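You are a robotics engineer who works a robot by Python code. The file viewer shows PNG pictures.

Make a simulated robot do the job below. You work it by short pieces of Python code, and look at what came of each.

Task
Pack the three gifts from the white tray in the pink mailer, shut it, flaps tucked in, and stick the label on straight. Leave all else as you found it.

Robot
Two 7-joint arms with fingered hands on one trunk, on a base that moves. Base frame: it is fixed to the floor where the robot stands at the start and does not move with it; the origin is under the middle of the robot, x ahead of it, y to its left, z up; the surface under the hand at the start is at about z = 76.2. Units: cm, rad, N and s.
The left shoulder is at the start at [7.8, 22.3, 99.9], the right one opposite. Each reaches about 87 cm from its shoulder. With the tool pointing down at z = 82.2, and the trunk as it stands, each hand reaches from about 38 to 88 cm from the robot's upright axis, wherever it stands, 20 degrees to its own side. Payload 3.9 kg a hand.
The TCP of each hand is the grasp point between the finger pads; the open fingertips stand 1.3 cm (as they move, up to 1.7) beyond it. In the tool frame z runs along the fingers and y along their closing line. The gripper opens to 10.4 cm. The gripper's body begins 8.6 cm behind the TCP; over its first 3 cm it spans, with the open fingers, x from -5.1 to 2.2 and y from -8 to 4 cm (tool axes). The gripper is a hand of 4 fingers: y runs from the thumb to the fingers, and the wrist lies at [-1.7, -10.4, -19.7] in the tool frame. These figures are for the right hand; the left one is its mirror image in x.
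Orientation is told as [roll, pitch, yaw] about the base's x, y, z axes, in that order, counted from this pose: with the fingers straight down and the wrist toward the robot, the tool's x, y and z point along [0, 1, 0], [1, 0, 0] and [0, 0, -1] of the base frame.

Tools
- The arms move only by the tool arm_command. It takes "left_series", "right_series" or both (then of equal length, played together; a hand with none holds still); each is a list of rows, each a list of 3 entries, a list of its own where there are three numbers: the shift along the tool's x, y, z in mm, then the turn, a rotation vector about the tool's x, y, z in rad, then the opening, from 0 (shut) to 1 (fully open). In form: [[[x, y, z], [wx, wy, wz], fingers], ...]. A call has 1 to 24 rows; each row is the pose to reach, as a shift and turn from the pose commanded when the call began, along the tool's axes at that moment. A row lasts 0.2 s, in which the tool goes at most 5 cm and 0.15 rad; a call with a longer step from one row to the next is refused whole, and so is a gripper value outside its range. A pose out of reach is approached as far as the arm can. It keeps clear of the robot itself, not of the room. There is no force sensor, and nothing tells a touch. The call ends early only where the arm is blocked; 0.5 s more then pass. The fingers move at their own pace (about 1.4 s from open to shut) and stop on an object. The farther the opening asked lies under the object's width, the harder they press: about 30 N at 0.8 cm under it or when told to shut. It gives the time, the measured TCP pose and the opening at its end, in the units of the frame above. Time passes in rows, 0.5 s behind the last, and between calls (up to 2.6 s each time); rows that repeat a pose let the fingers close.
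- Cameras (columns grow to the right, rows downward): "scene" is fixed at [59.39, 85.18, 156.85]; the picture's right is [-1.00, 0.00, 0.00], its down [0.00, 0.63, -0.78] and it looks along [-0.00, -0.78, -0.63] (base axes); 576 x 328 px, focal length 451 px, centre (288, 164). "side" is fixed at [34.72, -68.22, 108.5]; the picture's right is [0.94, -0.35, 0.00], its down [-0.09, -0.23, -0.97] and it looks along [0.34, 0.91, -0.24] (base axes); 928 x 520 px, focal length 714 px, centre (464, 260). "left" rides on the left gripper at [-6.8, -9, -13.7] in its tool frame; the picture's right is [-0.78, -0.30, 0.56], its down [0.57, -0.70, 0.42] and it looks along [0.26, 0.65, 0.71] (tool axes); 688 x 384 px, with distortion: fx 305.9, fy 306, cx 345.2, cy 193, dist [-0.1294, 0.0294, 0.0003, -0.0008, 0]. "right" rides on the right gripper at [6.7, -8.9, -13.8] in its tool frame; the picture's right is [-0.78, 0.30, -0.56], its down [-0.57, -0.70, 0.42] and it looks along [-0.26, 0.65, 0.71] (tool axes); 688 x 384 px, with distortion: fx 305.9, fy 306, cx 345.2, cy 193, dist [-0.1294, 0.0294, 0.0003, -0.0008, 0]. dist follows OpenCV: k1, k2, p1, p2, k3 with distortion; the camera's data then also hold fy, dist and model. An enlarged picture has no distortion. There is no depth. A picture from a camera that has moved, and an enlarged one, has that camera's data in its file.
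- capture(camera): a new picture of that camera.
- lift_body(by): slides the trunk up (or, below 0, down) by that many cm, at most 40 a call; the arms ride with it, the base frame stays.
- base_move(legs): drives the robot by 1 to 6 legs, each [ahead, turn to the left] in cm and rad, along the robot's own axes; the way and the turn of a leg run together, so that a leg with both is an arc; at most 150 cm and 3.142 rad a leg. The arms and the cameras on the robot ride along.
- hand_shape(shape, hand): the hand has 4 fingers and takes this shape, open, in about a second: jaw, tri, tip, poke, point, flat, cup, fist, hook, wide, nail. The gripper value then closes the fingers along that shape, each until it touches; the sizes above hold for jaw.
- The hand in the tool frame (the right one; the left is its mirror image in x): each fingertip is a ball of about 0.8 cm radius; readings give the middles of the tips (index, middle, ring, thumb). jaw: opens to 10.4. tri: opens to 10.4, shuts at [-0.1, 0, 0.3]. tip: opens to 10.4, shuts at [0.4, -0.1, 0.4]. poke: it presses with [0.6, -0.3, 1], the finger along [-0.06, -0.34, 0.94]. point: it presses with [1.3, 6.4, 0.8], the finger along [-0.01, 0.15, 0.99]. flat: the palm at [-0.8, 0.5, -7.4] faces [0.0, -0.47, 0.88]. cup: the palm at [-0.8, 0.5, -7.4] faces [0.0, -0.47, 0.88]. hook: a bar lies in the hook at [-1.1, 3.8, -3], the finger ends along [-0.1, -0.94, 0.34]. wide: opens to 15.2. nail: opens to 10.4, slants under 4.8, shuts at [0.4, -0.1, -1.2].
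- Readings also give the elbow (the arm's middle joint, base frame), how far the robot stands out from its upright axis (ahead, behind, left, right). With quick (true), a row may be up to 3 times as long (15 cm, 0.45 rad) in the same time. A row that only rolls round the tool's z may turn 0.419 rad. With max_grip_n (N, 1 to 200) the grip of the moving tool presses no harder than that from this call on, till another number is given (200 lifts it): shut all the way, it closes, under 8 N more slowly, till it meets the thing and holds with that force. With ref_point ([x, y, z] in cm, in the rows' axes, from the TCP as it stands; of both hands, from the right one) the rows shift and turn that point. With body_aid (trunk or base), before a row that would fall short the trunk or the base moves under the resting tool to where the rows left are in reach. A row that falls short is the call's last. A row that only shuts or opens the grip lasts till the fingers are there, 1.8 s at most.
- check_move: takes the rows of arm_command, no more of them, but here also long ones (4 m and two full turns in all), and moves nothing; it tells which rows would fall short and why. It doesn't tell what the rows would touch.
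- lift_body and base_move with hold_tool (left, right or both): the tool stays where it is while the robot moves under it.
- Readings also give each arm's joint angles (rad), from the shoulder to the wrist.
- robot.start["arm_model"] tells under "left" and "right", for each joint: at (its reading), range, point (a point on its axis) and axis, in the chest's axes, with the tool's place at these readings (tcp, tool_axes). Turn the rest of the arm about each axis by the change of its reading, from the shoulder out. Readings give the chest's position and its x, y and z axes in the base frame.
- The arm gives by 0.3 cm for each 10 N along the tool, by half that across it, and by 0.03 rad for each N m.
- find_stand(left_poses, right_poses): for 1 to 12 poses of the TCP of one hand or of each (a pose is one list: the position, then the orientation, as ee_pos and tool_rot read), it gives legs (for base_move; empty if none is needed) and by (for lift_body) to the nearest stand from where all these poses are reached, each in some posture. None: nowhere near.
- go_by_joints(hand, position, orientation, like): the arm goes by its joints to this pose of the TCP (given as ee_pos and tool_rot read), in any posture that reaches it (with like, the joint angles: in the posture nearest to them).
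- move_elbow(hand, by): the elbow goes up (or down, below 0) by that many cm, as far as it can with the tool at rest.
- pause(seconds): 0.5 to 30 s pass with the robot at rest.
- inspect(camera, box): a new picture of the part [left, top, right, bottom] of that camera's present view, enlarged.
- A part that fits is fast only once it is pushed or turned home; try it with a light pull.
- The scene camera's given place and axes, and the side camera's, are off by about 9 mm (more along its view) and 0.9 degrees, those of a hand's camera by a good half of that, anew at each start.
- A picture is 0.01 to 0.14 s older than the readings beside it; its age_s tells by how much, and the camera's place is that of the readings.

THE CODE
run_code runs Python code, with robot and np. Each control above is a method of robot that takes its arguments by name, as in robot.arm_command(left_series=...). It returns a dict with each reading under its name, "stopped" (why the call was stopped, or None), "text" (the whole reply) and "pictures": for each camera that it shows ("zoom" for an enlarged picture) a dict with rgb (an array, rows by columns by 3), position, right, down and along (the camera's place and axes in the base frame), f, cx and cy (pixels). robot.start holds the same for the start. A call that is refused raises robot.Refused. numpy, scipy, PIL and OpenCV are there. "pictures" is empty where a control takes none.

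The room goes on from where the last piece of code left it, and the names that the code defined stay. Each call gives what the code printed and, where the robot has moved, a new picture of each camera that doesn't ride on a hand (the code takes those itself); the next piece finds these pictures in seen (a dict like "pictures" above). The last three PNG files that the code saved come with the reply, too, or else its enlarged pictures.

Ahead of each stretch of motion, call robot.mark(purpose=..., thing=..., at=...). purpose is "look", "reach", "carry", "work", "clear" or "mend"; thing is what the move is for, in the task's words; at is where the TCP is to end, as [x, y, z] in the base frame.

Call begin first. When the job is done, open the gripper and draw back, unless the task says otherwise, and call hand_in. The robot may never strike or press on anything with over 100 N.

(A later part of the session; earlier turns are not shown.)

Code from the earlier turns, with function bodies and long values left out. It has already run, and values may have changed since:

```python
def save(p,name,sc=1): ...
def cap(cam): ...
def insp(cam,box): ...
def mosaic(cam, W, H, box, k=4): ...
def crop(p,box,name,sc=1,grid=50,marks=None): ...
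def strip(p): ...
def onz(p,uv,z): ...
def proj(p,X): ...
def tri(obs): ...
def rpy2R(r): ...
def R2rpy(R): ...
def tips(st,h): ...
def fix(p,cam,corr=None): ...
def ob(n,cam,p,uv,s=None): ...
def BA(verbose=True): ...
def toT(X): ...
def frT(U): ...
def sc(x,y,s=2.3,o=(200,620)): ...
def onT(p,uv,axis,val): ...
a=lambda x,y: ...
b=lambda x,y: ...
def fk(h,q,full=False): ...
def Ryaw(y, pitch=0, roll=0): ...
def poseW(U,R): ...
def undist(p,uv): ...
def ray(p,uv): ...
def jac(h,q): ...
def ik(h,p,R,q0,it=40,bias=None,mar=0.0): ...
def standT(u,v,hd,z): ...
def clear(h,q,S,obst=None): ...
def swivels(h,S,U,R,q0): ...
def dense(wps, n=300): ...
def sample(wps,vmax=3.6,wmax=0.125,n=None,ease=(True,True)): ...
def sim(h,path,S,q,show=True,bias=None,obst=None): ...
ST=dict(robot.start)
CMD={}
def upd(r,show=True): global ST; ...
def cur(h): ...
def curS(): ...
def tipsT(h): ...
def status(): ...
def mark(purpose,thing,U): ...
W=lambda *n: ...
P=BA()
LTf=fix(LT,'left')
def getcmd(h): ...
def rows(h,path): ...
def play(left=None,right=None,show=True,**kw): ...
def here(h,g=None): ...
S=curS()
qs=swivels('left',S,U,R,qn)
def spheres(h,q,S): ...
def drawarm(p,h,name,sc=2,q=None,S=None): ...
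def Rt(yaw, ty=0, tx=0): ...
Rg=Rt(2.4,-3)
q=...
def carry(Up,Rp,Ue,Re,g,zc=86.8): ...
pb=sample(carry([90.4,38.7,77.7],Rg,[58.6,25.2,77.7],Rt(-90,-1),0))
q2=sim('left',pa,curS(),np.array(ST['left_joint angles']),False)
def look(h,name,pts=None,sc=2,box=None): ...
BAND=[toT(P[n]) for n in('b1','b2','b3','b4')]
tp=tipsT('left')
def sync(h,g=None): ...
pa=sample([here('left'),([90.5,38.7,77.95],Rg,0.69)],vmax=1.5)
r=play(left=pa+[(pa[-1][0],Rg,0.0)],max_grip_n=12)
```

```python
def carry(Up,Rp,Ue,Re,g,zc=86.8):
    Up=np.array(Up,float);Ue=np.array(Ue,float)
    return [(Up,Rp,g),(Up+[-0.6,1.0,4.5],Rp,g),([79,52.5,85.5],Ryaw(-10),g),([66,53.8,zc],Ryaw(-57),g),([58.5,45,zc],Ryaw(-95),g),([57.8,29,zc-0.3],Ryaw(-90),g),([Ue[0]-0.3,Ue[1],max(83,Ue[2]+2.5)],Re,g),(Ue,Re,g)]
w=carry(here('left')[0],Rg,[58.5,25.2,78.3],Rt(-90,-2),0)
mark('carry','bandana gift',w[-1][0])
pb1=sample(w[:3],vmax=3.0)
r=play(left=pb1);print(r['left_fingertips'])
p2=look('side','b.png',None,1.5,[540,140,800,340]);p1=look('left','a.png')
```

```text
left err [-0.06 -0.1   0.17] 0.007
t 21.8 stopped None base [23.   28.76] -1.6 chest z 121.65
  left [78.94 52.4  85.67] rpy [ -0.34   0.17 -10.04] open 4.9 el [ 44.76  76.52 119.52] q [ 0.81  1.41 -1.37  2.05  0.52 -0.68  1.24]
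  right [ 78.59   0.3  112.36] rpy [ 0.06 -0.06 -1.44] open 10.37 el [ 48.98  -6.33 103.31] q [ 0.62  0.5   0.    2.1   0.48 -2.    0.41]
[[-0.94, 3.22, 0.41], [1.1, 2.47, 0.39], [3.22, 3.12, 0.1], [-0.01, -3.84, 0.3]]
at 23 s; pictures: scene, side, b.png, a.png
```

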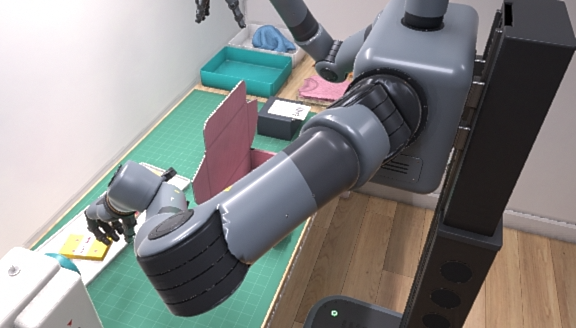

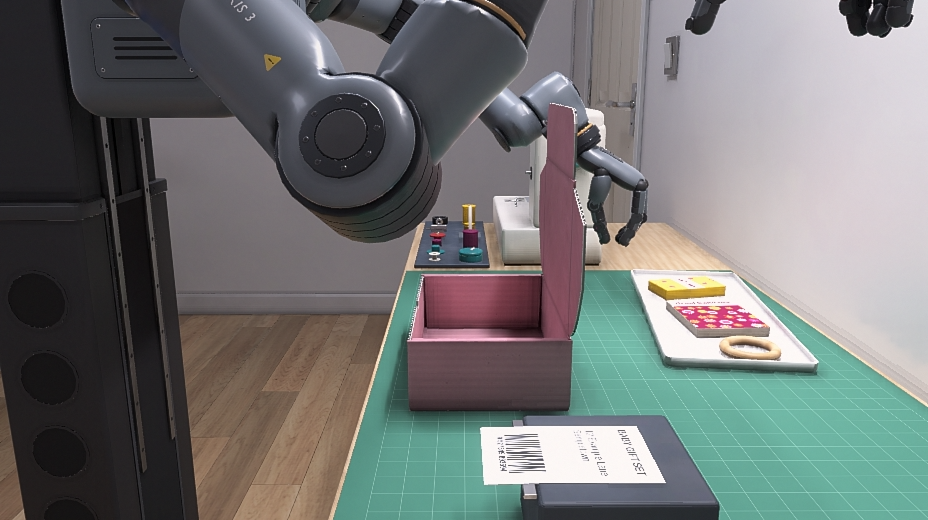

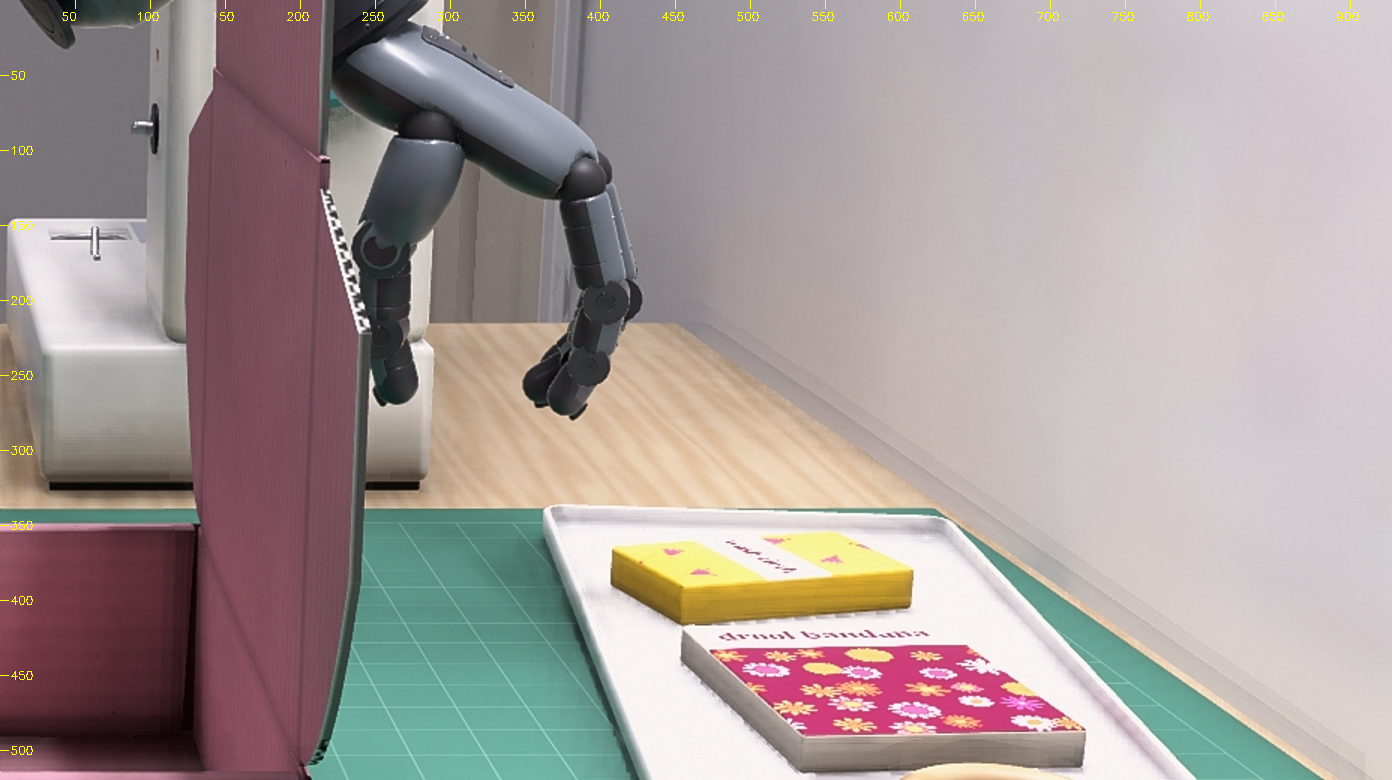

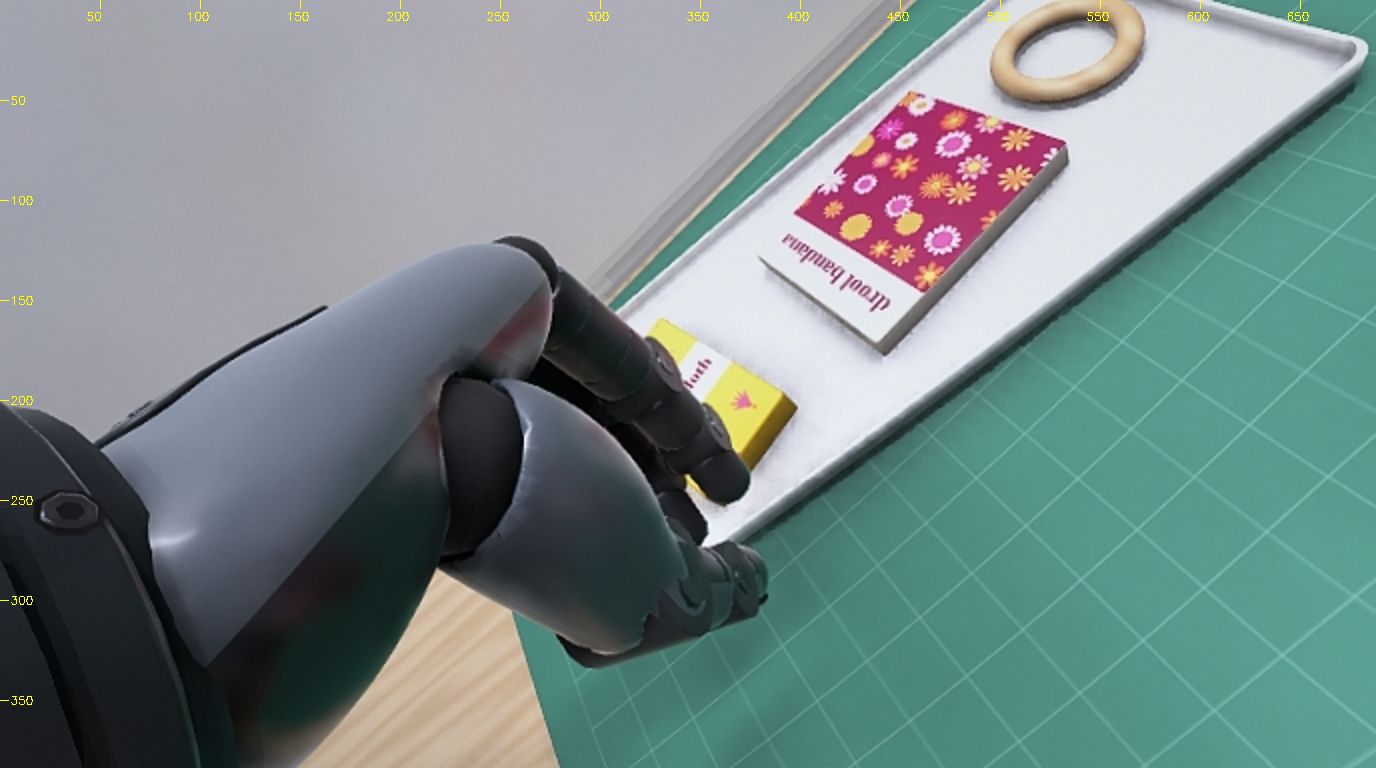

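```python
B=[onT(p1,np.array(q)/2,2,77.89) for q in [(910,91),(1065,141),(878,344),(758,255)]];print(np.array(B))
print([onT(p2,np.array(q)/1.5,2,77.89) for q in [(1085,731),(805,736),(682,626)]])
r=robot.capture(camera='left');print(r['text'][:900])
p1=look('left','a.png',B,2,[370,20,560,190])
```

```text
[[95.   33.16 77.89]
 [85.6  32.61 77.89]
 [84.75 44.64 77.89]
 [94.08 45.14 77.89]]
[array([94.58, 32.89, 77.89]), array([85.36, 32.56, 77.89]), array([84.75, 44.65, 77.89])]
taken
at 23 s; pictures: a.png
```

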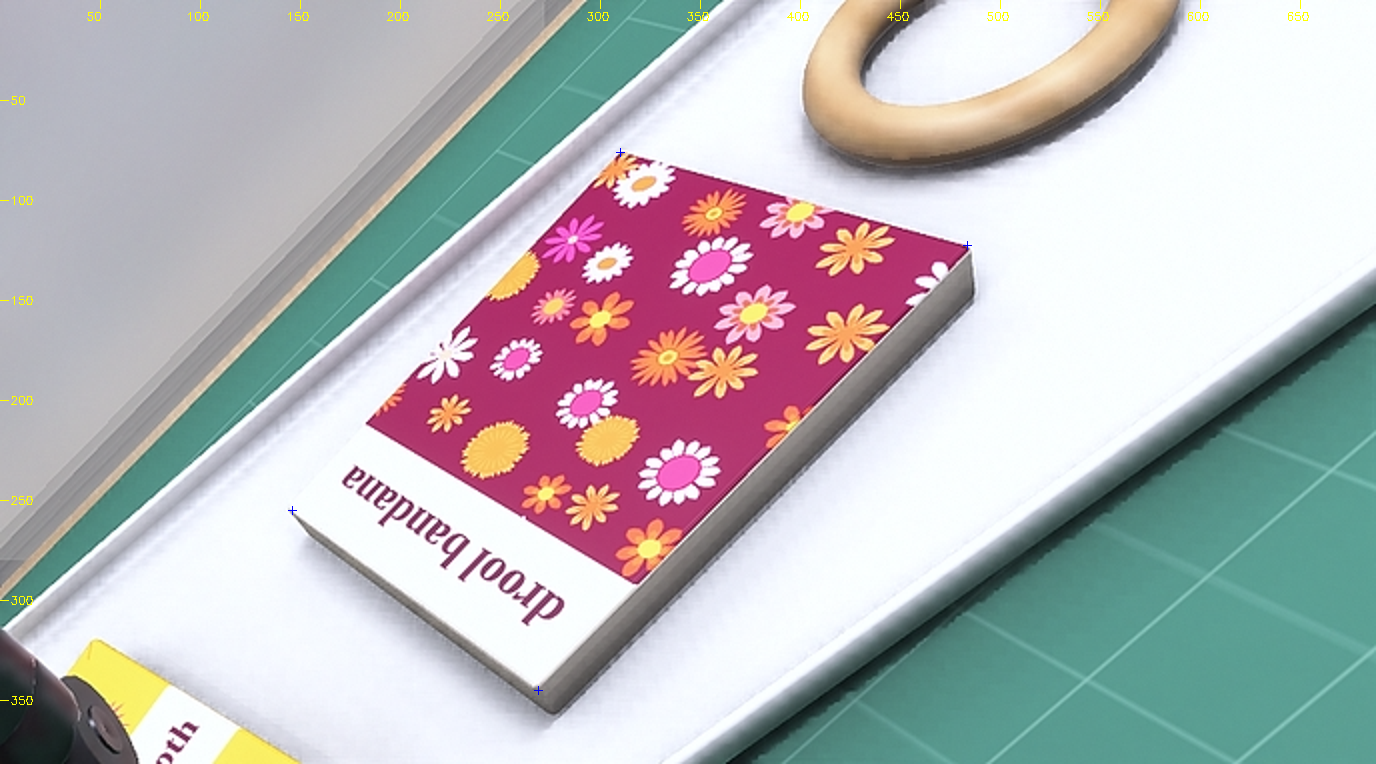

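```python
print(Rt(0,0,1.2)@[0,-5.5,0])
Rg=Rt(3.8,-3,-1.2);print(Rg@[0,-5.5,0],Rg@[3.4,5.5,0])
Ug=np.array([89.85,38.85,77.7])
mark('mend','bandana gift',Ug)
pa=sample([here('left',0.35),([88.5,41.5,84],Rg,0.70),(Ug+[0,0,3],Rg,0.70)])
q2=sim('left',pa+[(Ug,Rg,0)],curS(),np.array(ST['left_joint angles']),False);print(clear('left',q2,curS()))
r=play(left=pa,max_grip_n=20);print(tipsT('left'))
```

```text
[-5.5   0.    0.12]
[-5.49 -0.36 -0.12] [ 5.27  3.75 -0.06]
(1.0, 'fore', 'flaps')
left err [-0.1  -0.01  0.19] 0.003
t 25.1 stopped None base [22.99 28.76] -1.6 chest z 121.34
  left [89.75 38.84 80.89] rpy [-2.86 -1.2   3.72] open 10.22 el [ 55.17  64.05 111.01] q [ 0.96  0.78 -1.4   1.51  0.48 -0.91  1.47]
  right [ 78.58   0.29 112.37] rpy [ 0.06 -0.06 -1.44] open 10.37 el [ 49.28  -6.39 103.07] q [ 0.62  0.5   0.01  2.1   0.48 -2.    0.41]
[[95.63 38.06 80.75]
 [95.63 40.32 80.52]
 [95.46 42.68 80.82]
 [83.8  38.43 80.64]]
at 25 s; pictures: scene, side
```

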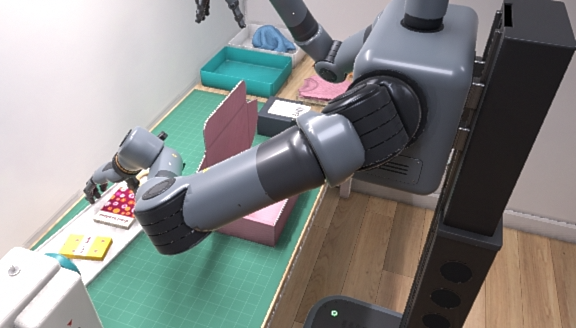

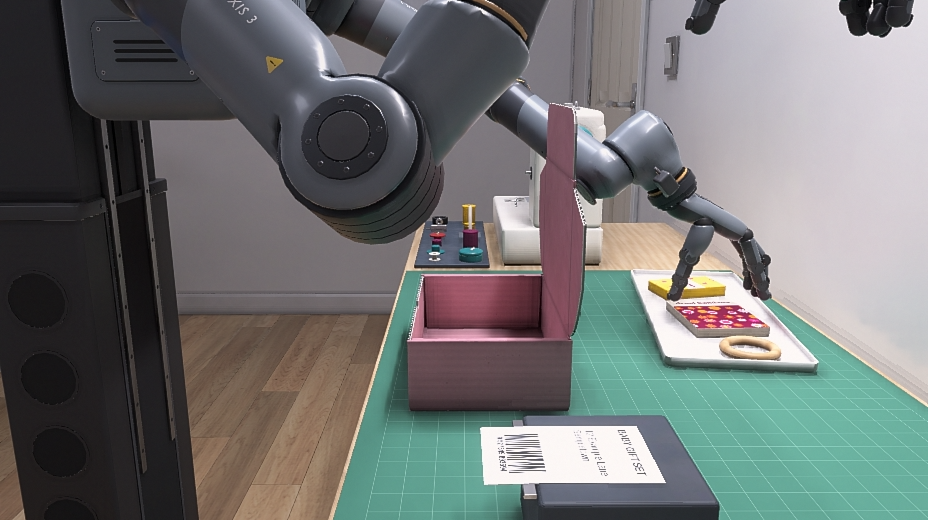

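```python
sync('left')
pa=sample([here('left',0.73),(Ug+[0.05,0,0],Rg,0.73)],vmax=1.3)
q2=sim('left',pa,curS(),np.array(ST['left_joint angles']),False);print(clear('left',q2,curS()))
r=play(left=pa+[(pa[-1][0],Rg,0.0)],max_grip_n=20);print(r['left_fingertips'],tipsT('left'))
p2=look('side','b.png',B+list(tipsT('left')),1.5,[640,250,840,380])
```

```text
(1.2, 'fore', 'flaps')
left err [ 0.04 -0.14  0.08] 0.006
t 27.1 stopped None base [23.   28.76] -1.6 chest z 121.35
  left [89.94 38.71 77.78] rpy [-2.81 -1.43  3.66] open 10.02 el [ 55.09  63.04 109.38] q [ 0.92  0.72 -1.41  1.41  0.43 -0.85  1.48]
  right [ 78.57   0.28 112.37] rpy [ 0.06 -0.06 -1.44] open 10.37 el [ 49.28  -6.39 103.07] q [ 0.62  0.5   0.01  2.1   0.48 -2.    0.41]
[[-1.24, 5.41, 0.47], [1.11, 5.38, 0.44], [3.43, 5.37, 0.04], [-0.01, -6.19, 0.03]] [[95.43 37.8  77.51]
 [95.25 40.14 77.42]
 [95.08 42.47 77.71]
 [83.76 38.3  77.6 ]]
at 27 s; pictures: scene, side, b.png
```

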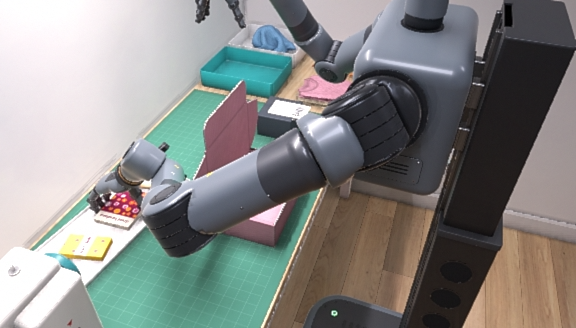

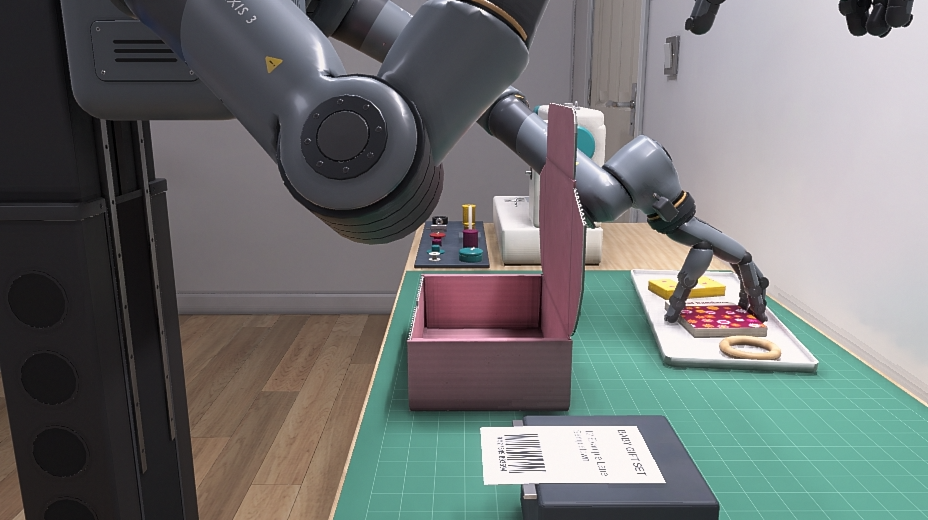

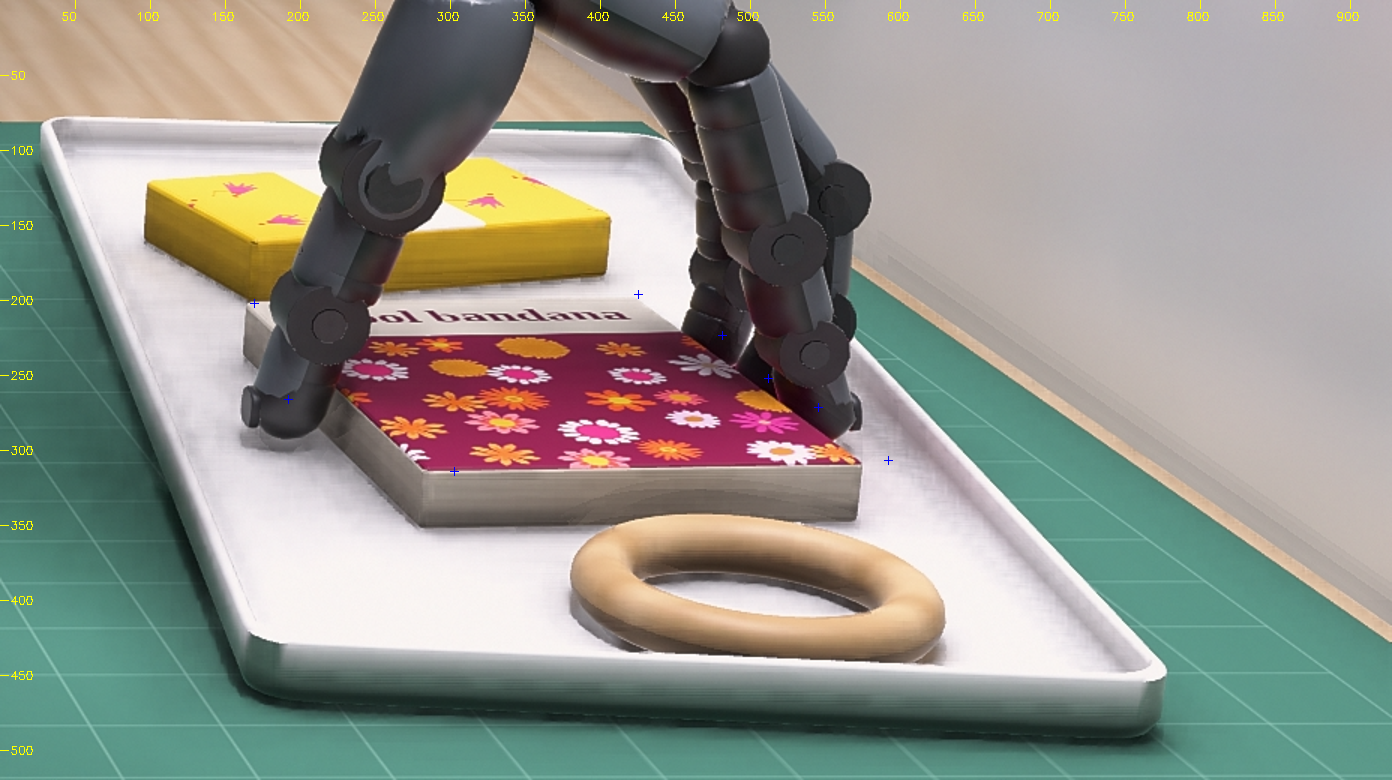

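```python
r=play(left=[here('left',0.0)],max_grip_n=5);print(r['left_fingertips'],tipsT('left'))
p2=look('side','b.png',B+list(tipsT('left')),1.5,[640,250,840,380])
```

```text
left err [ 0.01 -0.13  0.05] 0.006
t 27.9 stopped None base [23.   28.76] -1.6 chest z 121.35
  left [89.91 38.72 77.75] rpy [-2.81 -1.43  3.66] open 9.67 el [ 55.04  63.08 109.14] q [ 0.92  0.72 -1.41  1.41  0.42 -0.85  1.49]
  right [ 78.57   0.28 112.37] rpy [ 0.06 -0.06 -1.44] open 10.37 el [ 49.28  -6.39 103.07] q [ 0.62  0.5   0.01  2.1   0.48 -2.    0.41]
[[-1.24, 5.41, 0.47], [1.1, 4.84, 0.32], [3.47, 4.98, -0.02], [-0.11, -6.33, 0.0]] [[95.4  37.81 77.48]
 [94.68 40.11 77.5 ]
 [94.66 42.5  77.72]
 [83.6  38.21 77.6 ]]
at 28 s; pictures: scene, side, b.png
```

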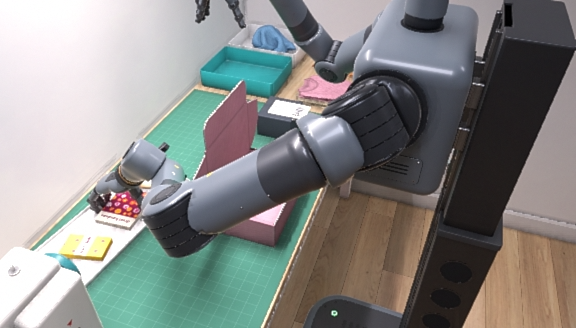

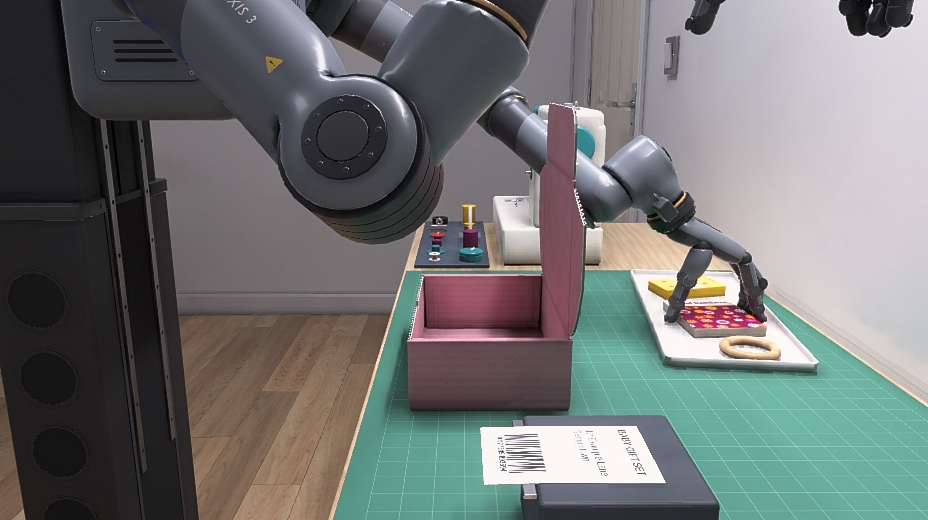

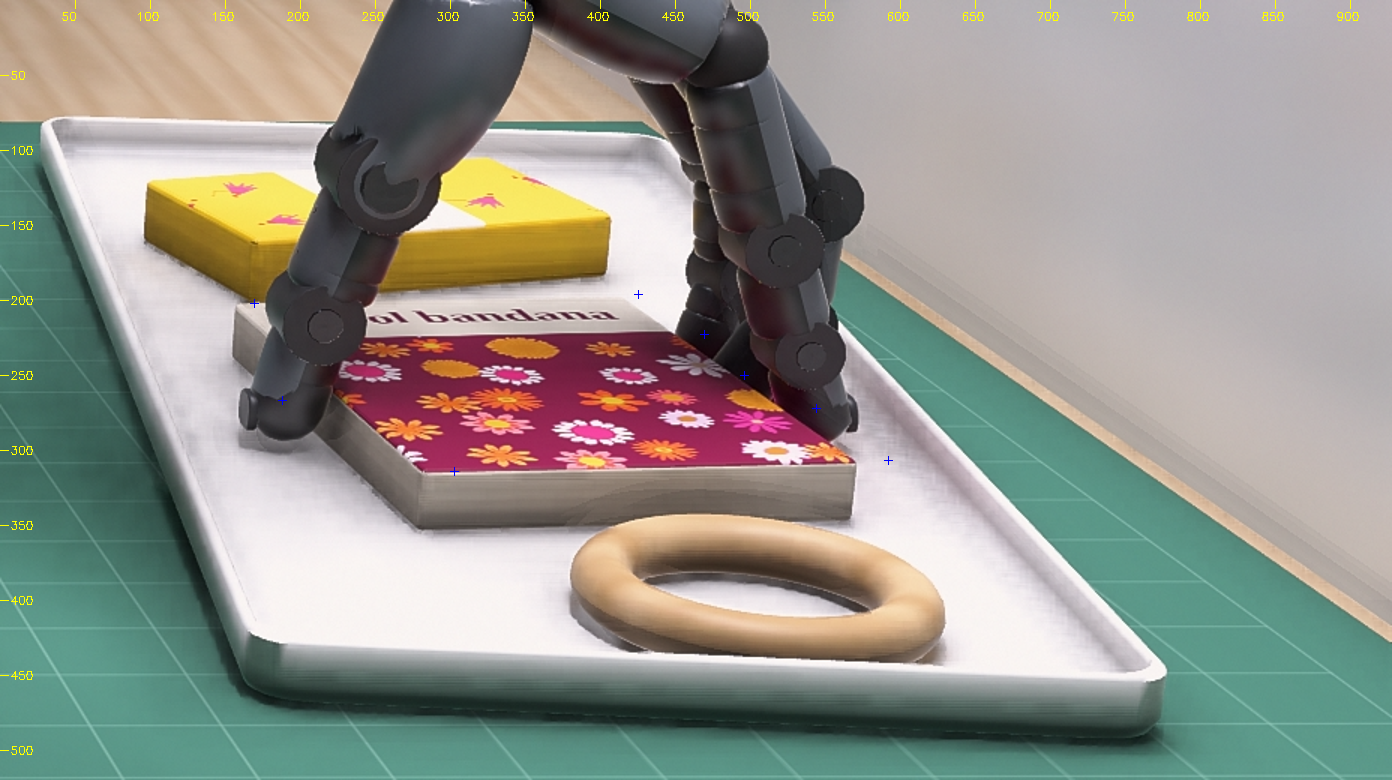

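```python
U,R,_=here('left')
mark('carry','bandana gift',[58.5,25.2,78.2])
r=play(left=[(U+[0,0,dz],R,0.0) for dz in (0.3,0.8,1.4,2.0)]);print(r['left_fingertips'],tipsT('left'))
p2=look('side','b.png',list(tipsT('left')),1.5,[640,250,840,380])
```

```text
left err [ 0.08 -0.04  0.  ] 0.002
t 29.2 stopped None base [23.   28.76] -1.6 chest z 121.34
  left [89.98 38.81 79.7 ] rpy [-3.04 -1.2   3.72] open 9.21 el [ 54.72  63.75 109.94] q [ 0.93  0.75 -1.39  1.46  0.46 -0.89  1.46]
  right [ 78.59   0.29 112.36] rpy [ 0.06 -0.06 -1.44] open 10.37 el [ 49.28  -6.39 103.07] q [ 0.62  0.5   0.01  2.1   0.48 -2.    0.41]
[[-1.08, 4.91, 0.51], [1.06, 4.78, 0.45], [3.41, 4.9, -0.02], [0.02, -5.89, 0.08]] [[94.96 38.02 79.35]
 [94.69 40.15 79.29]
 [94.65 42.53 79.64]
 [84.1  38.44 79.5 ]]
at 29 s; pictures: scene, side, b.png
```

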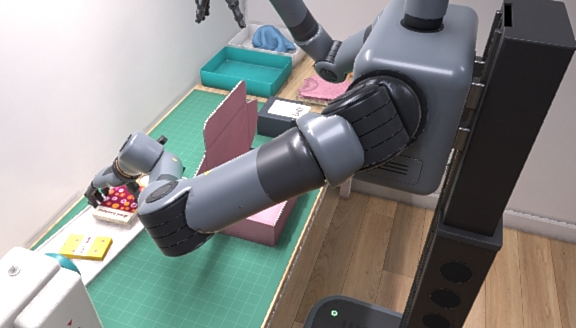

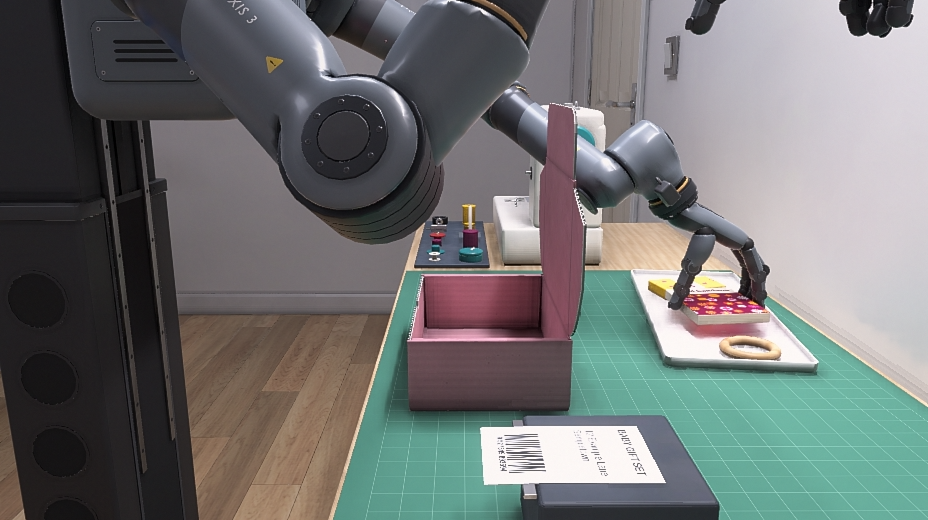

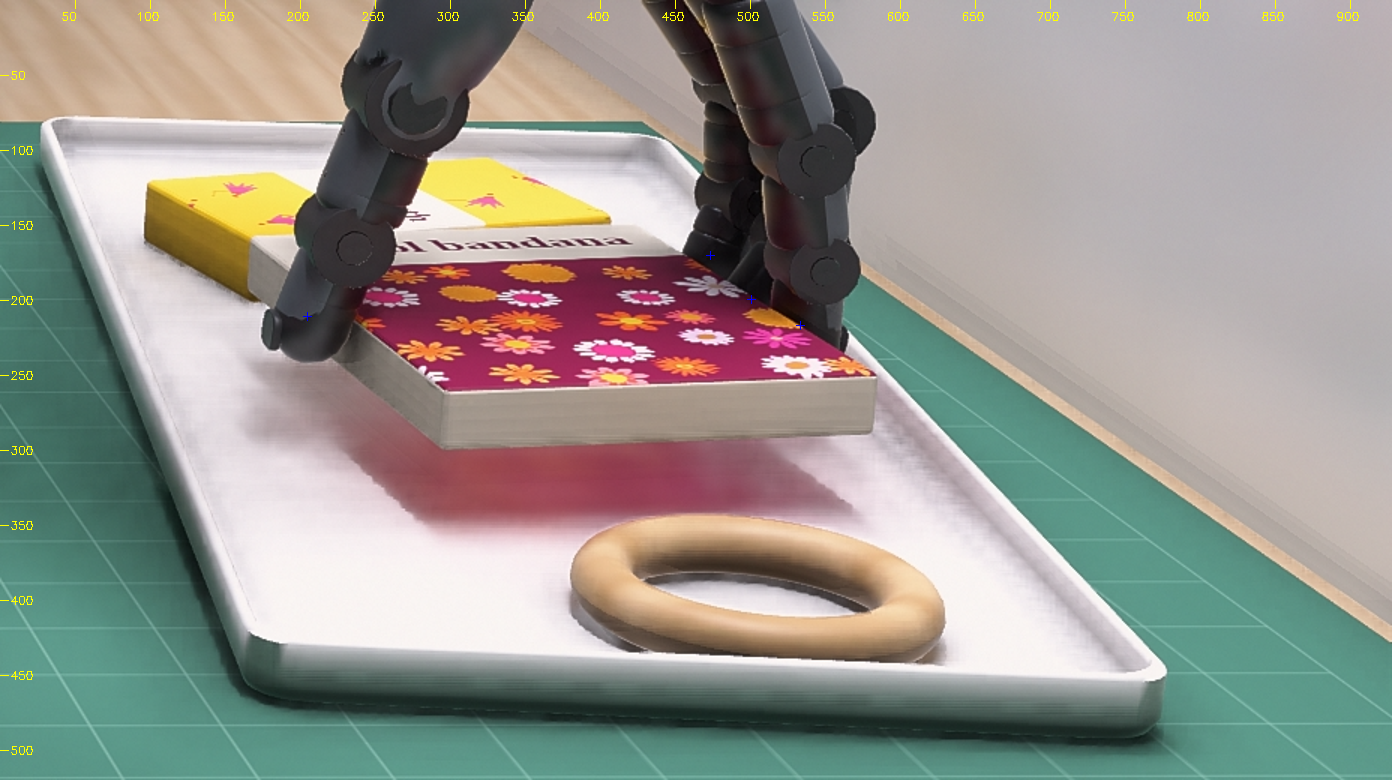

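```python
pA=look('left','c.png',None,2,[300,180,600,384])
U,R,_=here('left')
w=[(U,R,0),(U+[-2,3.5,1.5],R,0),([78,51.5,81.3],Ryaw(-10),0),([66,53,81.3],Ryaw(-57),0),([59.5,47,81.5],Ryaw(-90),0)]
pb=sample(w,vmax=3.0,wmax=0.12)
q2=sim('left',pb,curS(),np.array(ST['left_joint angles']),True)
```

```text
[89.67 39.32 79.95] el [ 54.75  64.39 110.18] q [ 0.93  0.78 -1.38  1.5   0.46 -0.89  1.47] e0.0 (1.5, 'fore', 'flaps')
[88.95 40.7  80.69] el [ 54.06  65.87 110.8 ] q [ 0.91  0.83 -1.37  1.56  0.46 -0.9   1.47] e0.0 (1.7, 'fore', 'flaps')
[87.49 42.9  81.21] el [ 52.71  68.06 111.56] q [ 0.88  0.92 -1.37  1.65  0.45 -0.9   1.47] e0.0 (1.6, 'fore', 'flaps')
[85.71 45.14 81.25] el [ 51.14  70.12 112.38] q [ 0.85  1.01 -1.37  1.73  0.43 -0.87  1.46] e0.0 (1.5, 'fore', 'flaps')
[83.82 47.29 81.27] el [ 49.5   71.99 113.43] q [ 0.82  1.1  -1.37  1.81  0.42 -0.83  1.44] e0.0 (2.7, 'fore', 'flaps')
[81.76 49.27 81.29] el [ 47.77  73.68 114.68] q [ 0.79  1.19 -1.38  1.88  0.4  -0.78  1.4 ] e0.0 (3.7, 'cam', 'flaps')
[79.43 50.94 81.3 ] el [ 45.94  75.16 116.07] q [ 0.76  1.28 -1.39  1.95  0.38 -0.71  1.36] e0.0 (2.0, 'cam', 'flaps')
[76.75 51.76 81.3 ] el [ 44.1   76.37 117.47] q [ 0.73  1.37 -1.41  2.02  0.35 -0.62  1.3 ] e0.0 (2.2, 'cam', 'flaps')
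[74.62 52.16 81.3 ] el [ 42.77  77.11 118.73] q [ 0.71  1.44 -1.43  2.06  0.33 -0.52  1.23] e0.0 (4.1, 'cam', 'flaps')
[72.86 52.44 81.3 ] el [ 41.87  77.56 119.9 ] q [ 0.71  1.49 -1.47  2.09  0.34 -0.42  1.13] e0.0 (5.4, 'wrist', 'sew')
[71.29 52.65 81.3 ] el [ 41.29  77.82 121.05] q [ 0.74  1.54 -1.52  2.11  0.37 -0.33  1.02] e0.0 (4.7, 'wrist', 'sew')
[69.83 52.81 81.3 ] el [ 41.03  77.92 122.26] q [ 0.8   1.57 -1.61  2.13  0.44 -0.25  0.87] e0.0 (4.2, 'wrist', 'sew')
[68.42 52.92 81.3 ] el [ 41.15  77.83 123.63] q [ 0.92  1.6  -1.75  2.15  0.54 -0.17  0.69] e0.0 (3.8, 'wrist', 'sew')
[67.02 52.98 81.3 ] el [ 41.82  77.46 125.36] q [ 1.12  1.61 -1.97  2.18  0.7  -0.1   0.47] e0.0 (3.5, 'wrist', 'sew')
[65.59 52.97 81.3 ] el [ 43.39  76.52 127.7 ] q [ 1.42  1.58 -2.31  2.19  0.87 -0.02  0.25] e0.0 (3.4, 'wrist', 'sew')
[64.19 52.46 81.32] el [ 45.26  75.29 129.52] q [ 1.63  1.51 -2.57  2.18  0.79  0.09  0.29] e0.0 (3.7, 'wrist', 'sew')
[62.85 51.43 81.35] el [ 44.22  76.16 127.75] q [ 1.46  1.55 -2.42  2.07 -0.01  0.21  0.94] e0.0 (4.3, 'wrist', 'sew')
[61.57 50.   81.4 ] el [ 45.3   75.6  128.05] q [ 1.51  1.51 -2.47  2.08 -0.07  0.25  0.93] e0.0 (3.9, 'palm', 'flaps')
[60.42 48.41 81.45] el [ 46.57  74.9  128.27] q [ 1.54  1.46 -2.5   2.08 -0.12  0.27  0.92] e0.0 (3.1, 'palm', 'flaps')
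[59.72 47.35 81.49] el [ 47.47  74.36 128.39] q [ 1.56  1.43 -2.51  2.09 -0.14  0.28  0.92] e0.0 (2.9, 'palm', 'flaps')
[59.5 47.  81.5] el [ 47.78  74.16 128.42] q [ 1.57  1.41 -2.51  2.09 -0.15  0.29  0.92] e0.0 (2.9, 'palm', 'flaps')
at 29 s; pictures: c.png
```

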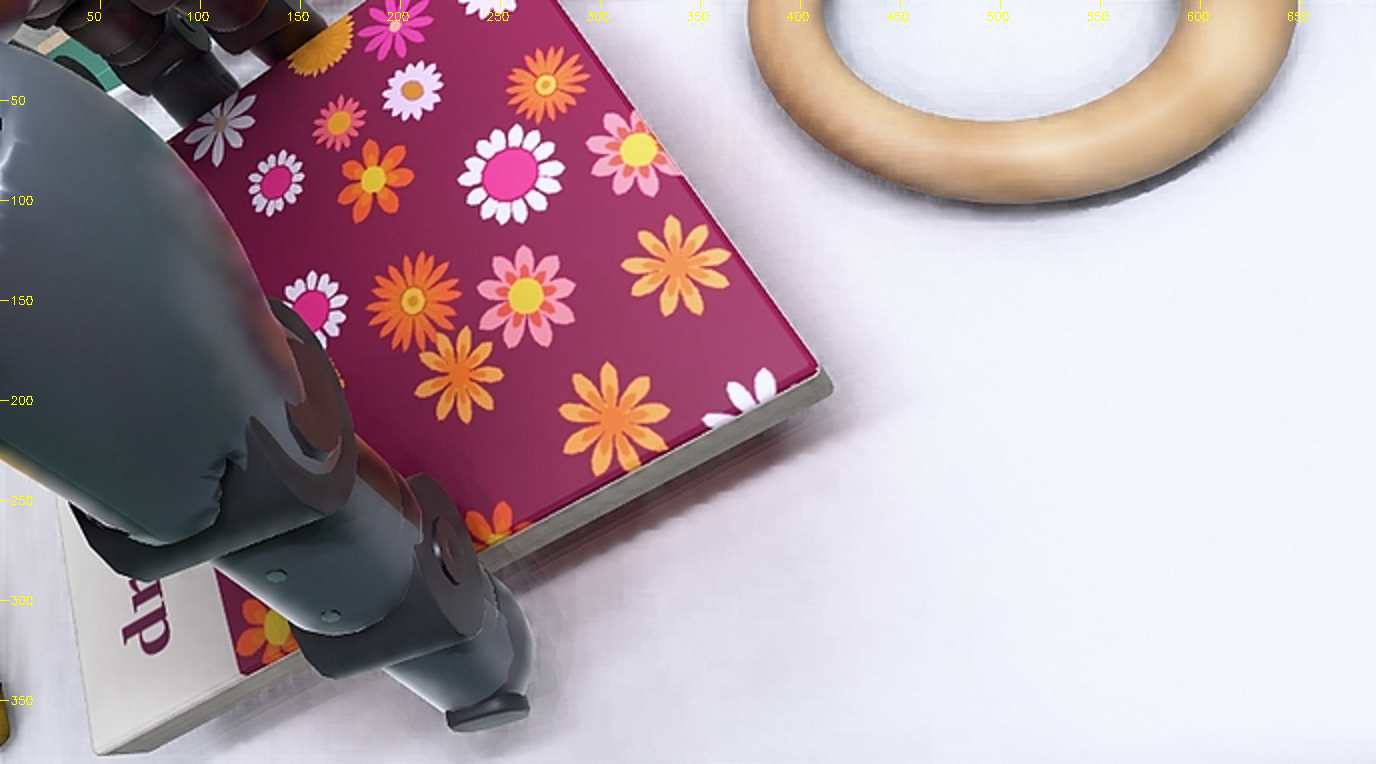

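```python
w=[(U,R,0),(U+[-2,3.8,1.8],R,0),([77,53,83.5],Ryaw(-14),0)]
pb=sample(w,vmax=3.0,wmax=0.12)
r=play(left=pb);print(r['left_fingertips'])
pB=look('left','c.png',None,2,[300,180,600,384])
p2=look('side','b.png',list(tipsT('left')),1.5,[540,180,740,310])
```

```text
left err [-0.08 -0.08  0.01] 0.004
t 31.7 stopped None base [23.   28.76] -1.6 chest z 121.38
  left [76.92 52.92 83.51] rpy [ -0.17   0.11 -14.05] open 9.48 el [ 43.49  76.92 119.32] q [ 0.77  1.44 -1.42  2.05  0.43 -0.59  1.24]
  right [ 78.59   0.29 112.35] rpy [ 0.06 -0.06 -1.44] open 10.37 el [ 49.32  -6.3  103.19] q [ 0.62  0.5   0.01  2.1   0.48 -2.    0.41]
[[-1.08, 4.91, 0.51], [1.06, 4.78, 0.45], [3.41, 4.9, -0.02], [0.0, -5.88, 0.07]]
at 32 s; pictures: scene, side, c.png, b.png
```

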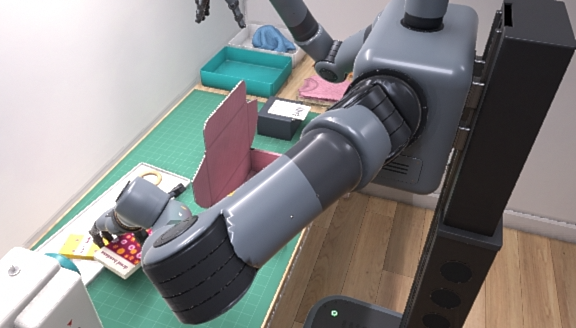

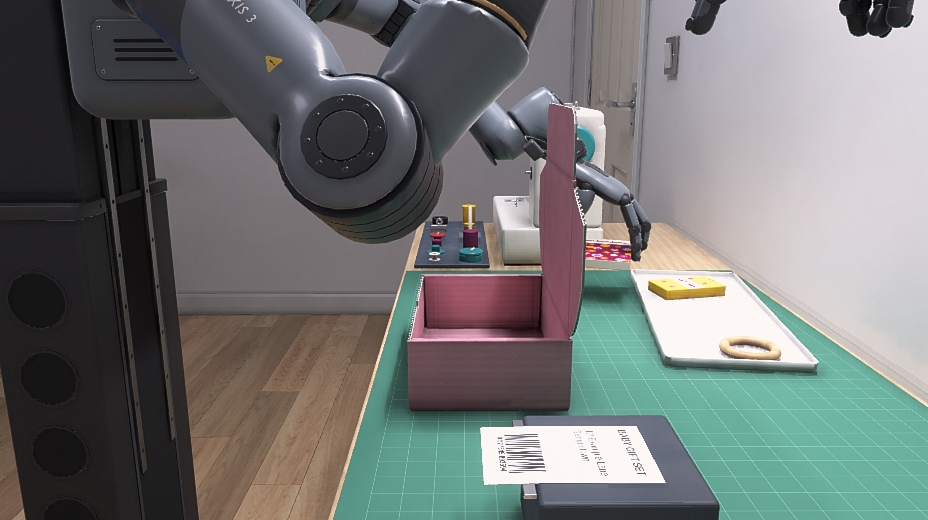

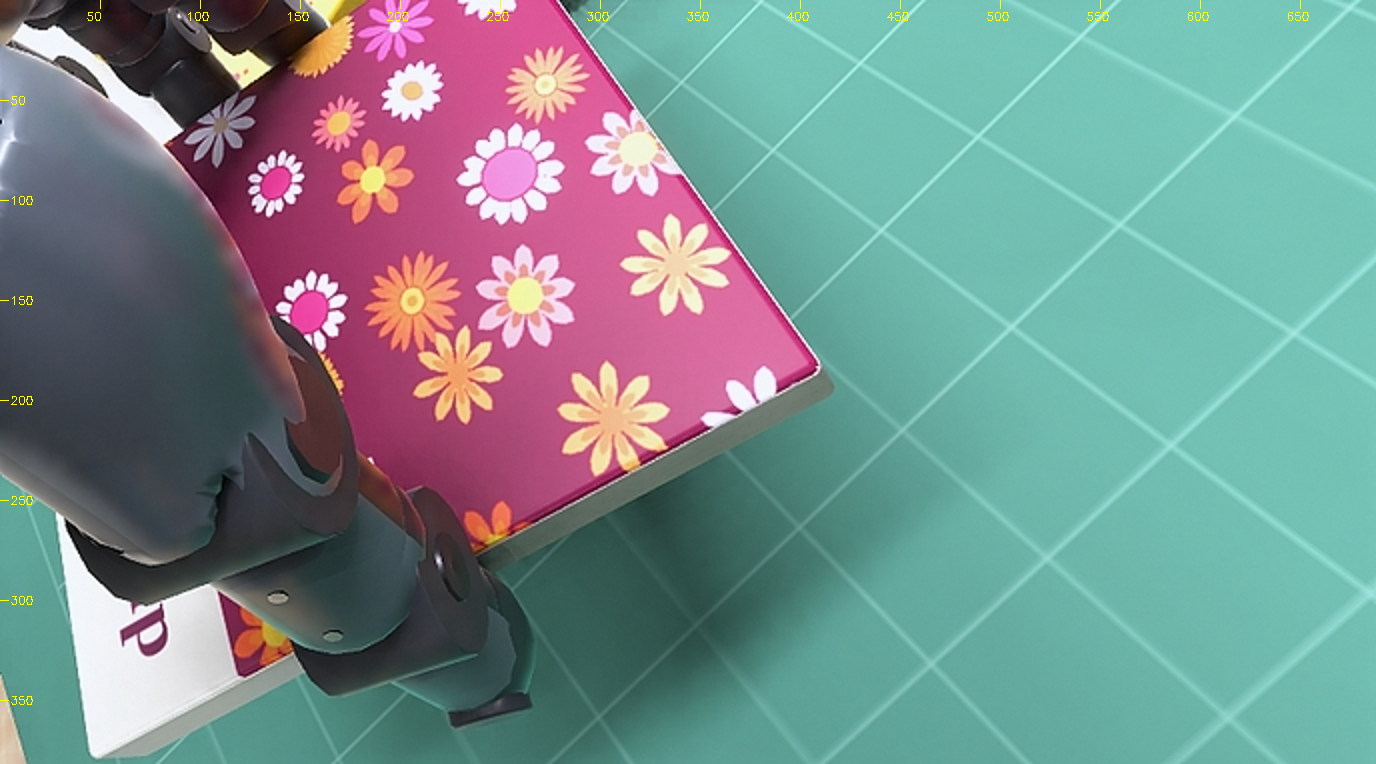

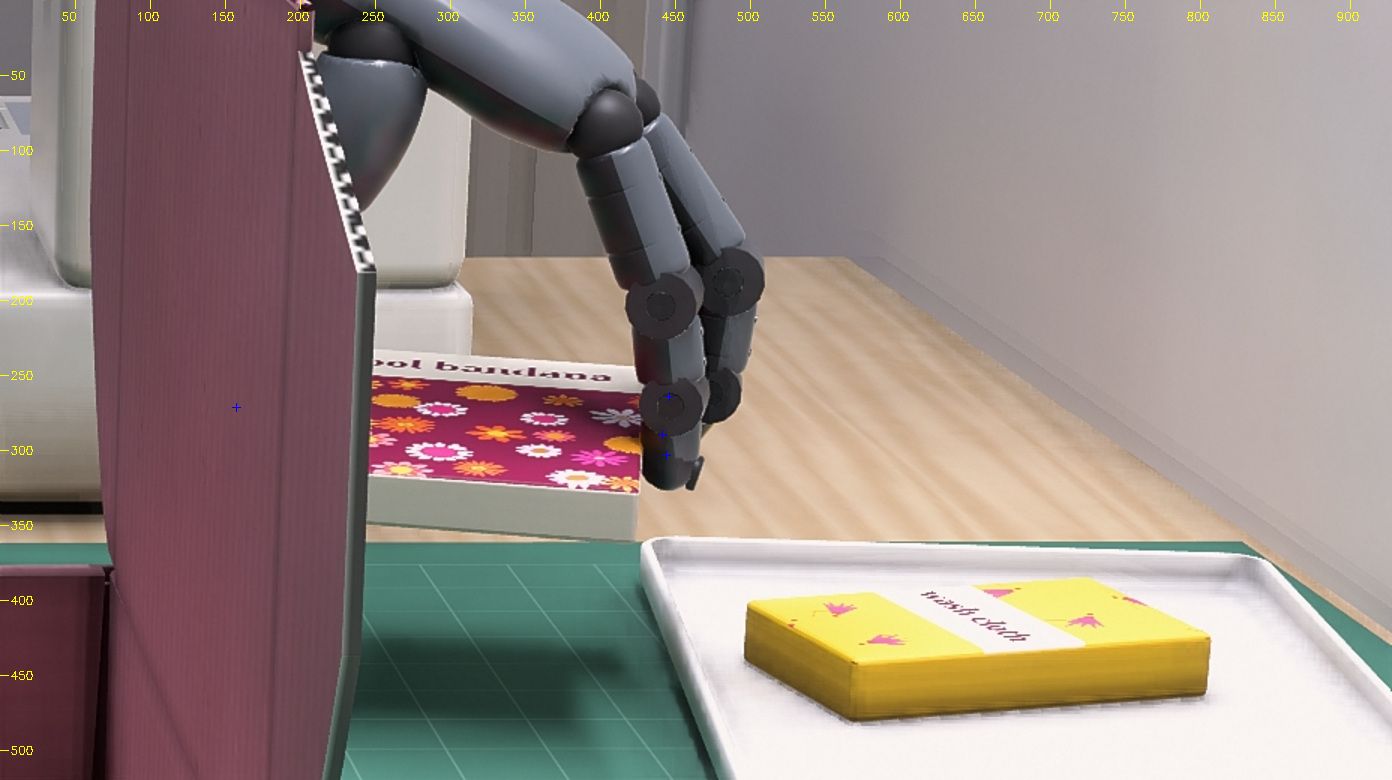

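```python
Ue=np.array([58.8,24.8,78.05]);Re=Rt(-90,-0.5,-1)
w=[here('left'),([66,53.8,86.8],Ryaw(-57),0),([58.5,45,87],Ryaw(-95),0),([58,29,86.8],Ryaw(-90),0),([58.6,24.8,83],Re,0),(Ue,Re,0)]
pb=sample(w,vmax=3.4,wmax=0.125);print(len(pb))
q=np.array(ST['left_joint angles']);S=curS();cl=[]
for x in pb: q=sim('left',[x],S,q,False);cl.append((clear('left',q,S)[0],round(q[3],2),round(q[5],2)))
print(cl)
r=play(left=pb);print(r['left_fingertips'])
pB=look('left','a.png')
p2=look('side','b.png',list(tipsT('left')),1.5,[380,130,700,420])
```

```text
23
[(4.2, np.float64(2.07), np.float64(-0.57)), (5.0, np.float64(2.1), np.float64(-0.52)), (4.1, np.float64(2.15), np.float64(-0.43)), (3.5, np.float64(2.2), np.float64(-0.35)), (3.2, np.float64(2.25), np.float64(-0.29)), (3.0, np.float64(2.3), np.float64(-0.26)), (3.0, np.float64(2.33), np.float64(-0.27)), (3.0, np.float64(2.34), np.float64(-0.32)), (3.3, np.float64(2.34), np.float64(-0.38)), (3.8, np.float64(2.35), np.float64(-0.44)), (4.6, np.float64(2.37), np.float64(-0.49)), (3.9, np.float64(2.39), np.float64(-0.53)), (3.2, np.float64(2.42), np.float64(-0.55)), (3.1, np.float64(2.45), np.float64(-0.51)), (2.7, np.float64(2.47), np.float64(-0.46)), (2.7, np.float64(2.48), np.float64(-0.43)), (2.8, np.float64(2.46), np.float64(-0.45)), (2.1, np.float64(2.42), np.float64(-0.49)), (1.5, np.float64(2.36), np.float64(-0.52)), (0.8, np.float64(2.26), np.float64(-0.51)), (0.6, np.float64(2.18), np.float64(-0.48)), (0.6, np.float64(2.13), np.float64(-0.46)), (0.6, np.float64(2.11), np.float64(-0.45))]
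left err [ 0.17 -0.11 -0.11] 0.003
t 36.8 stopped None base [23.   28.76] -1.6 chest z 121.16
  left [58.97 24.69 77.94] rpy [ -0.63  -1.03 -90.13] open 9.47 el [ 54.66  66.29 113.06] q [ 1.03  0.88 -1.74  2.12  0.83 -0.48  0.15]
  right [ 78.59   0.29 112.36] rpy [ 0.06 -0.06 -1.44] open 10.37 el [ 49.47  -6.09 102.87] q [ 0.62  0.5   0.01  2.1   0.48 -2.01  0.41]
[[-1.08, 4.91, 0.51], [1.06, 4.78, 0.45], [3.38, 4.79, 0.0], [0.0, -5.88, 0.07]]
at 37 s; pictures: scene, side, a.png, b.png
```

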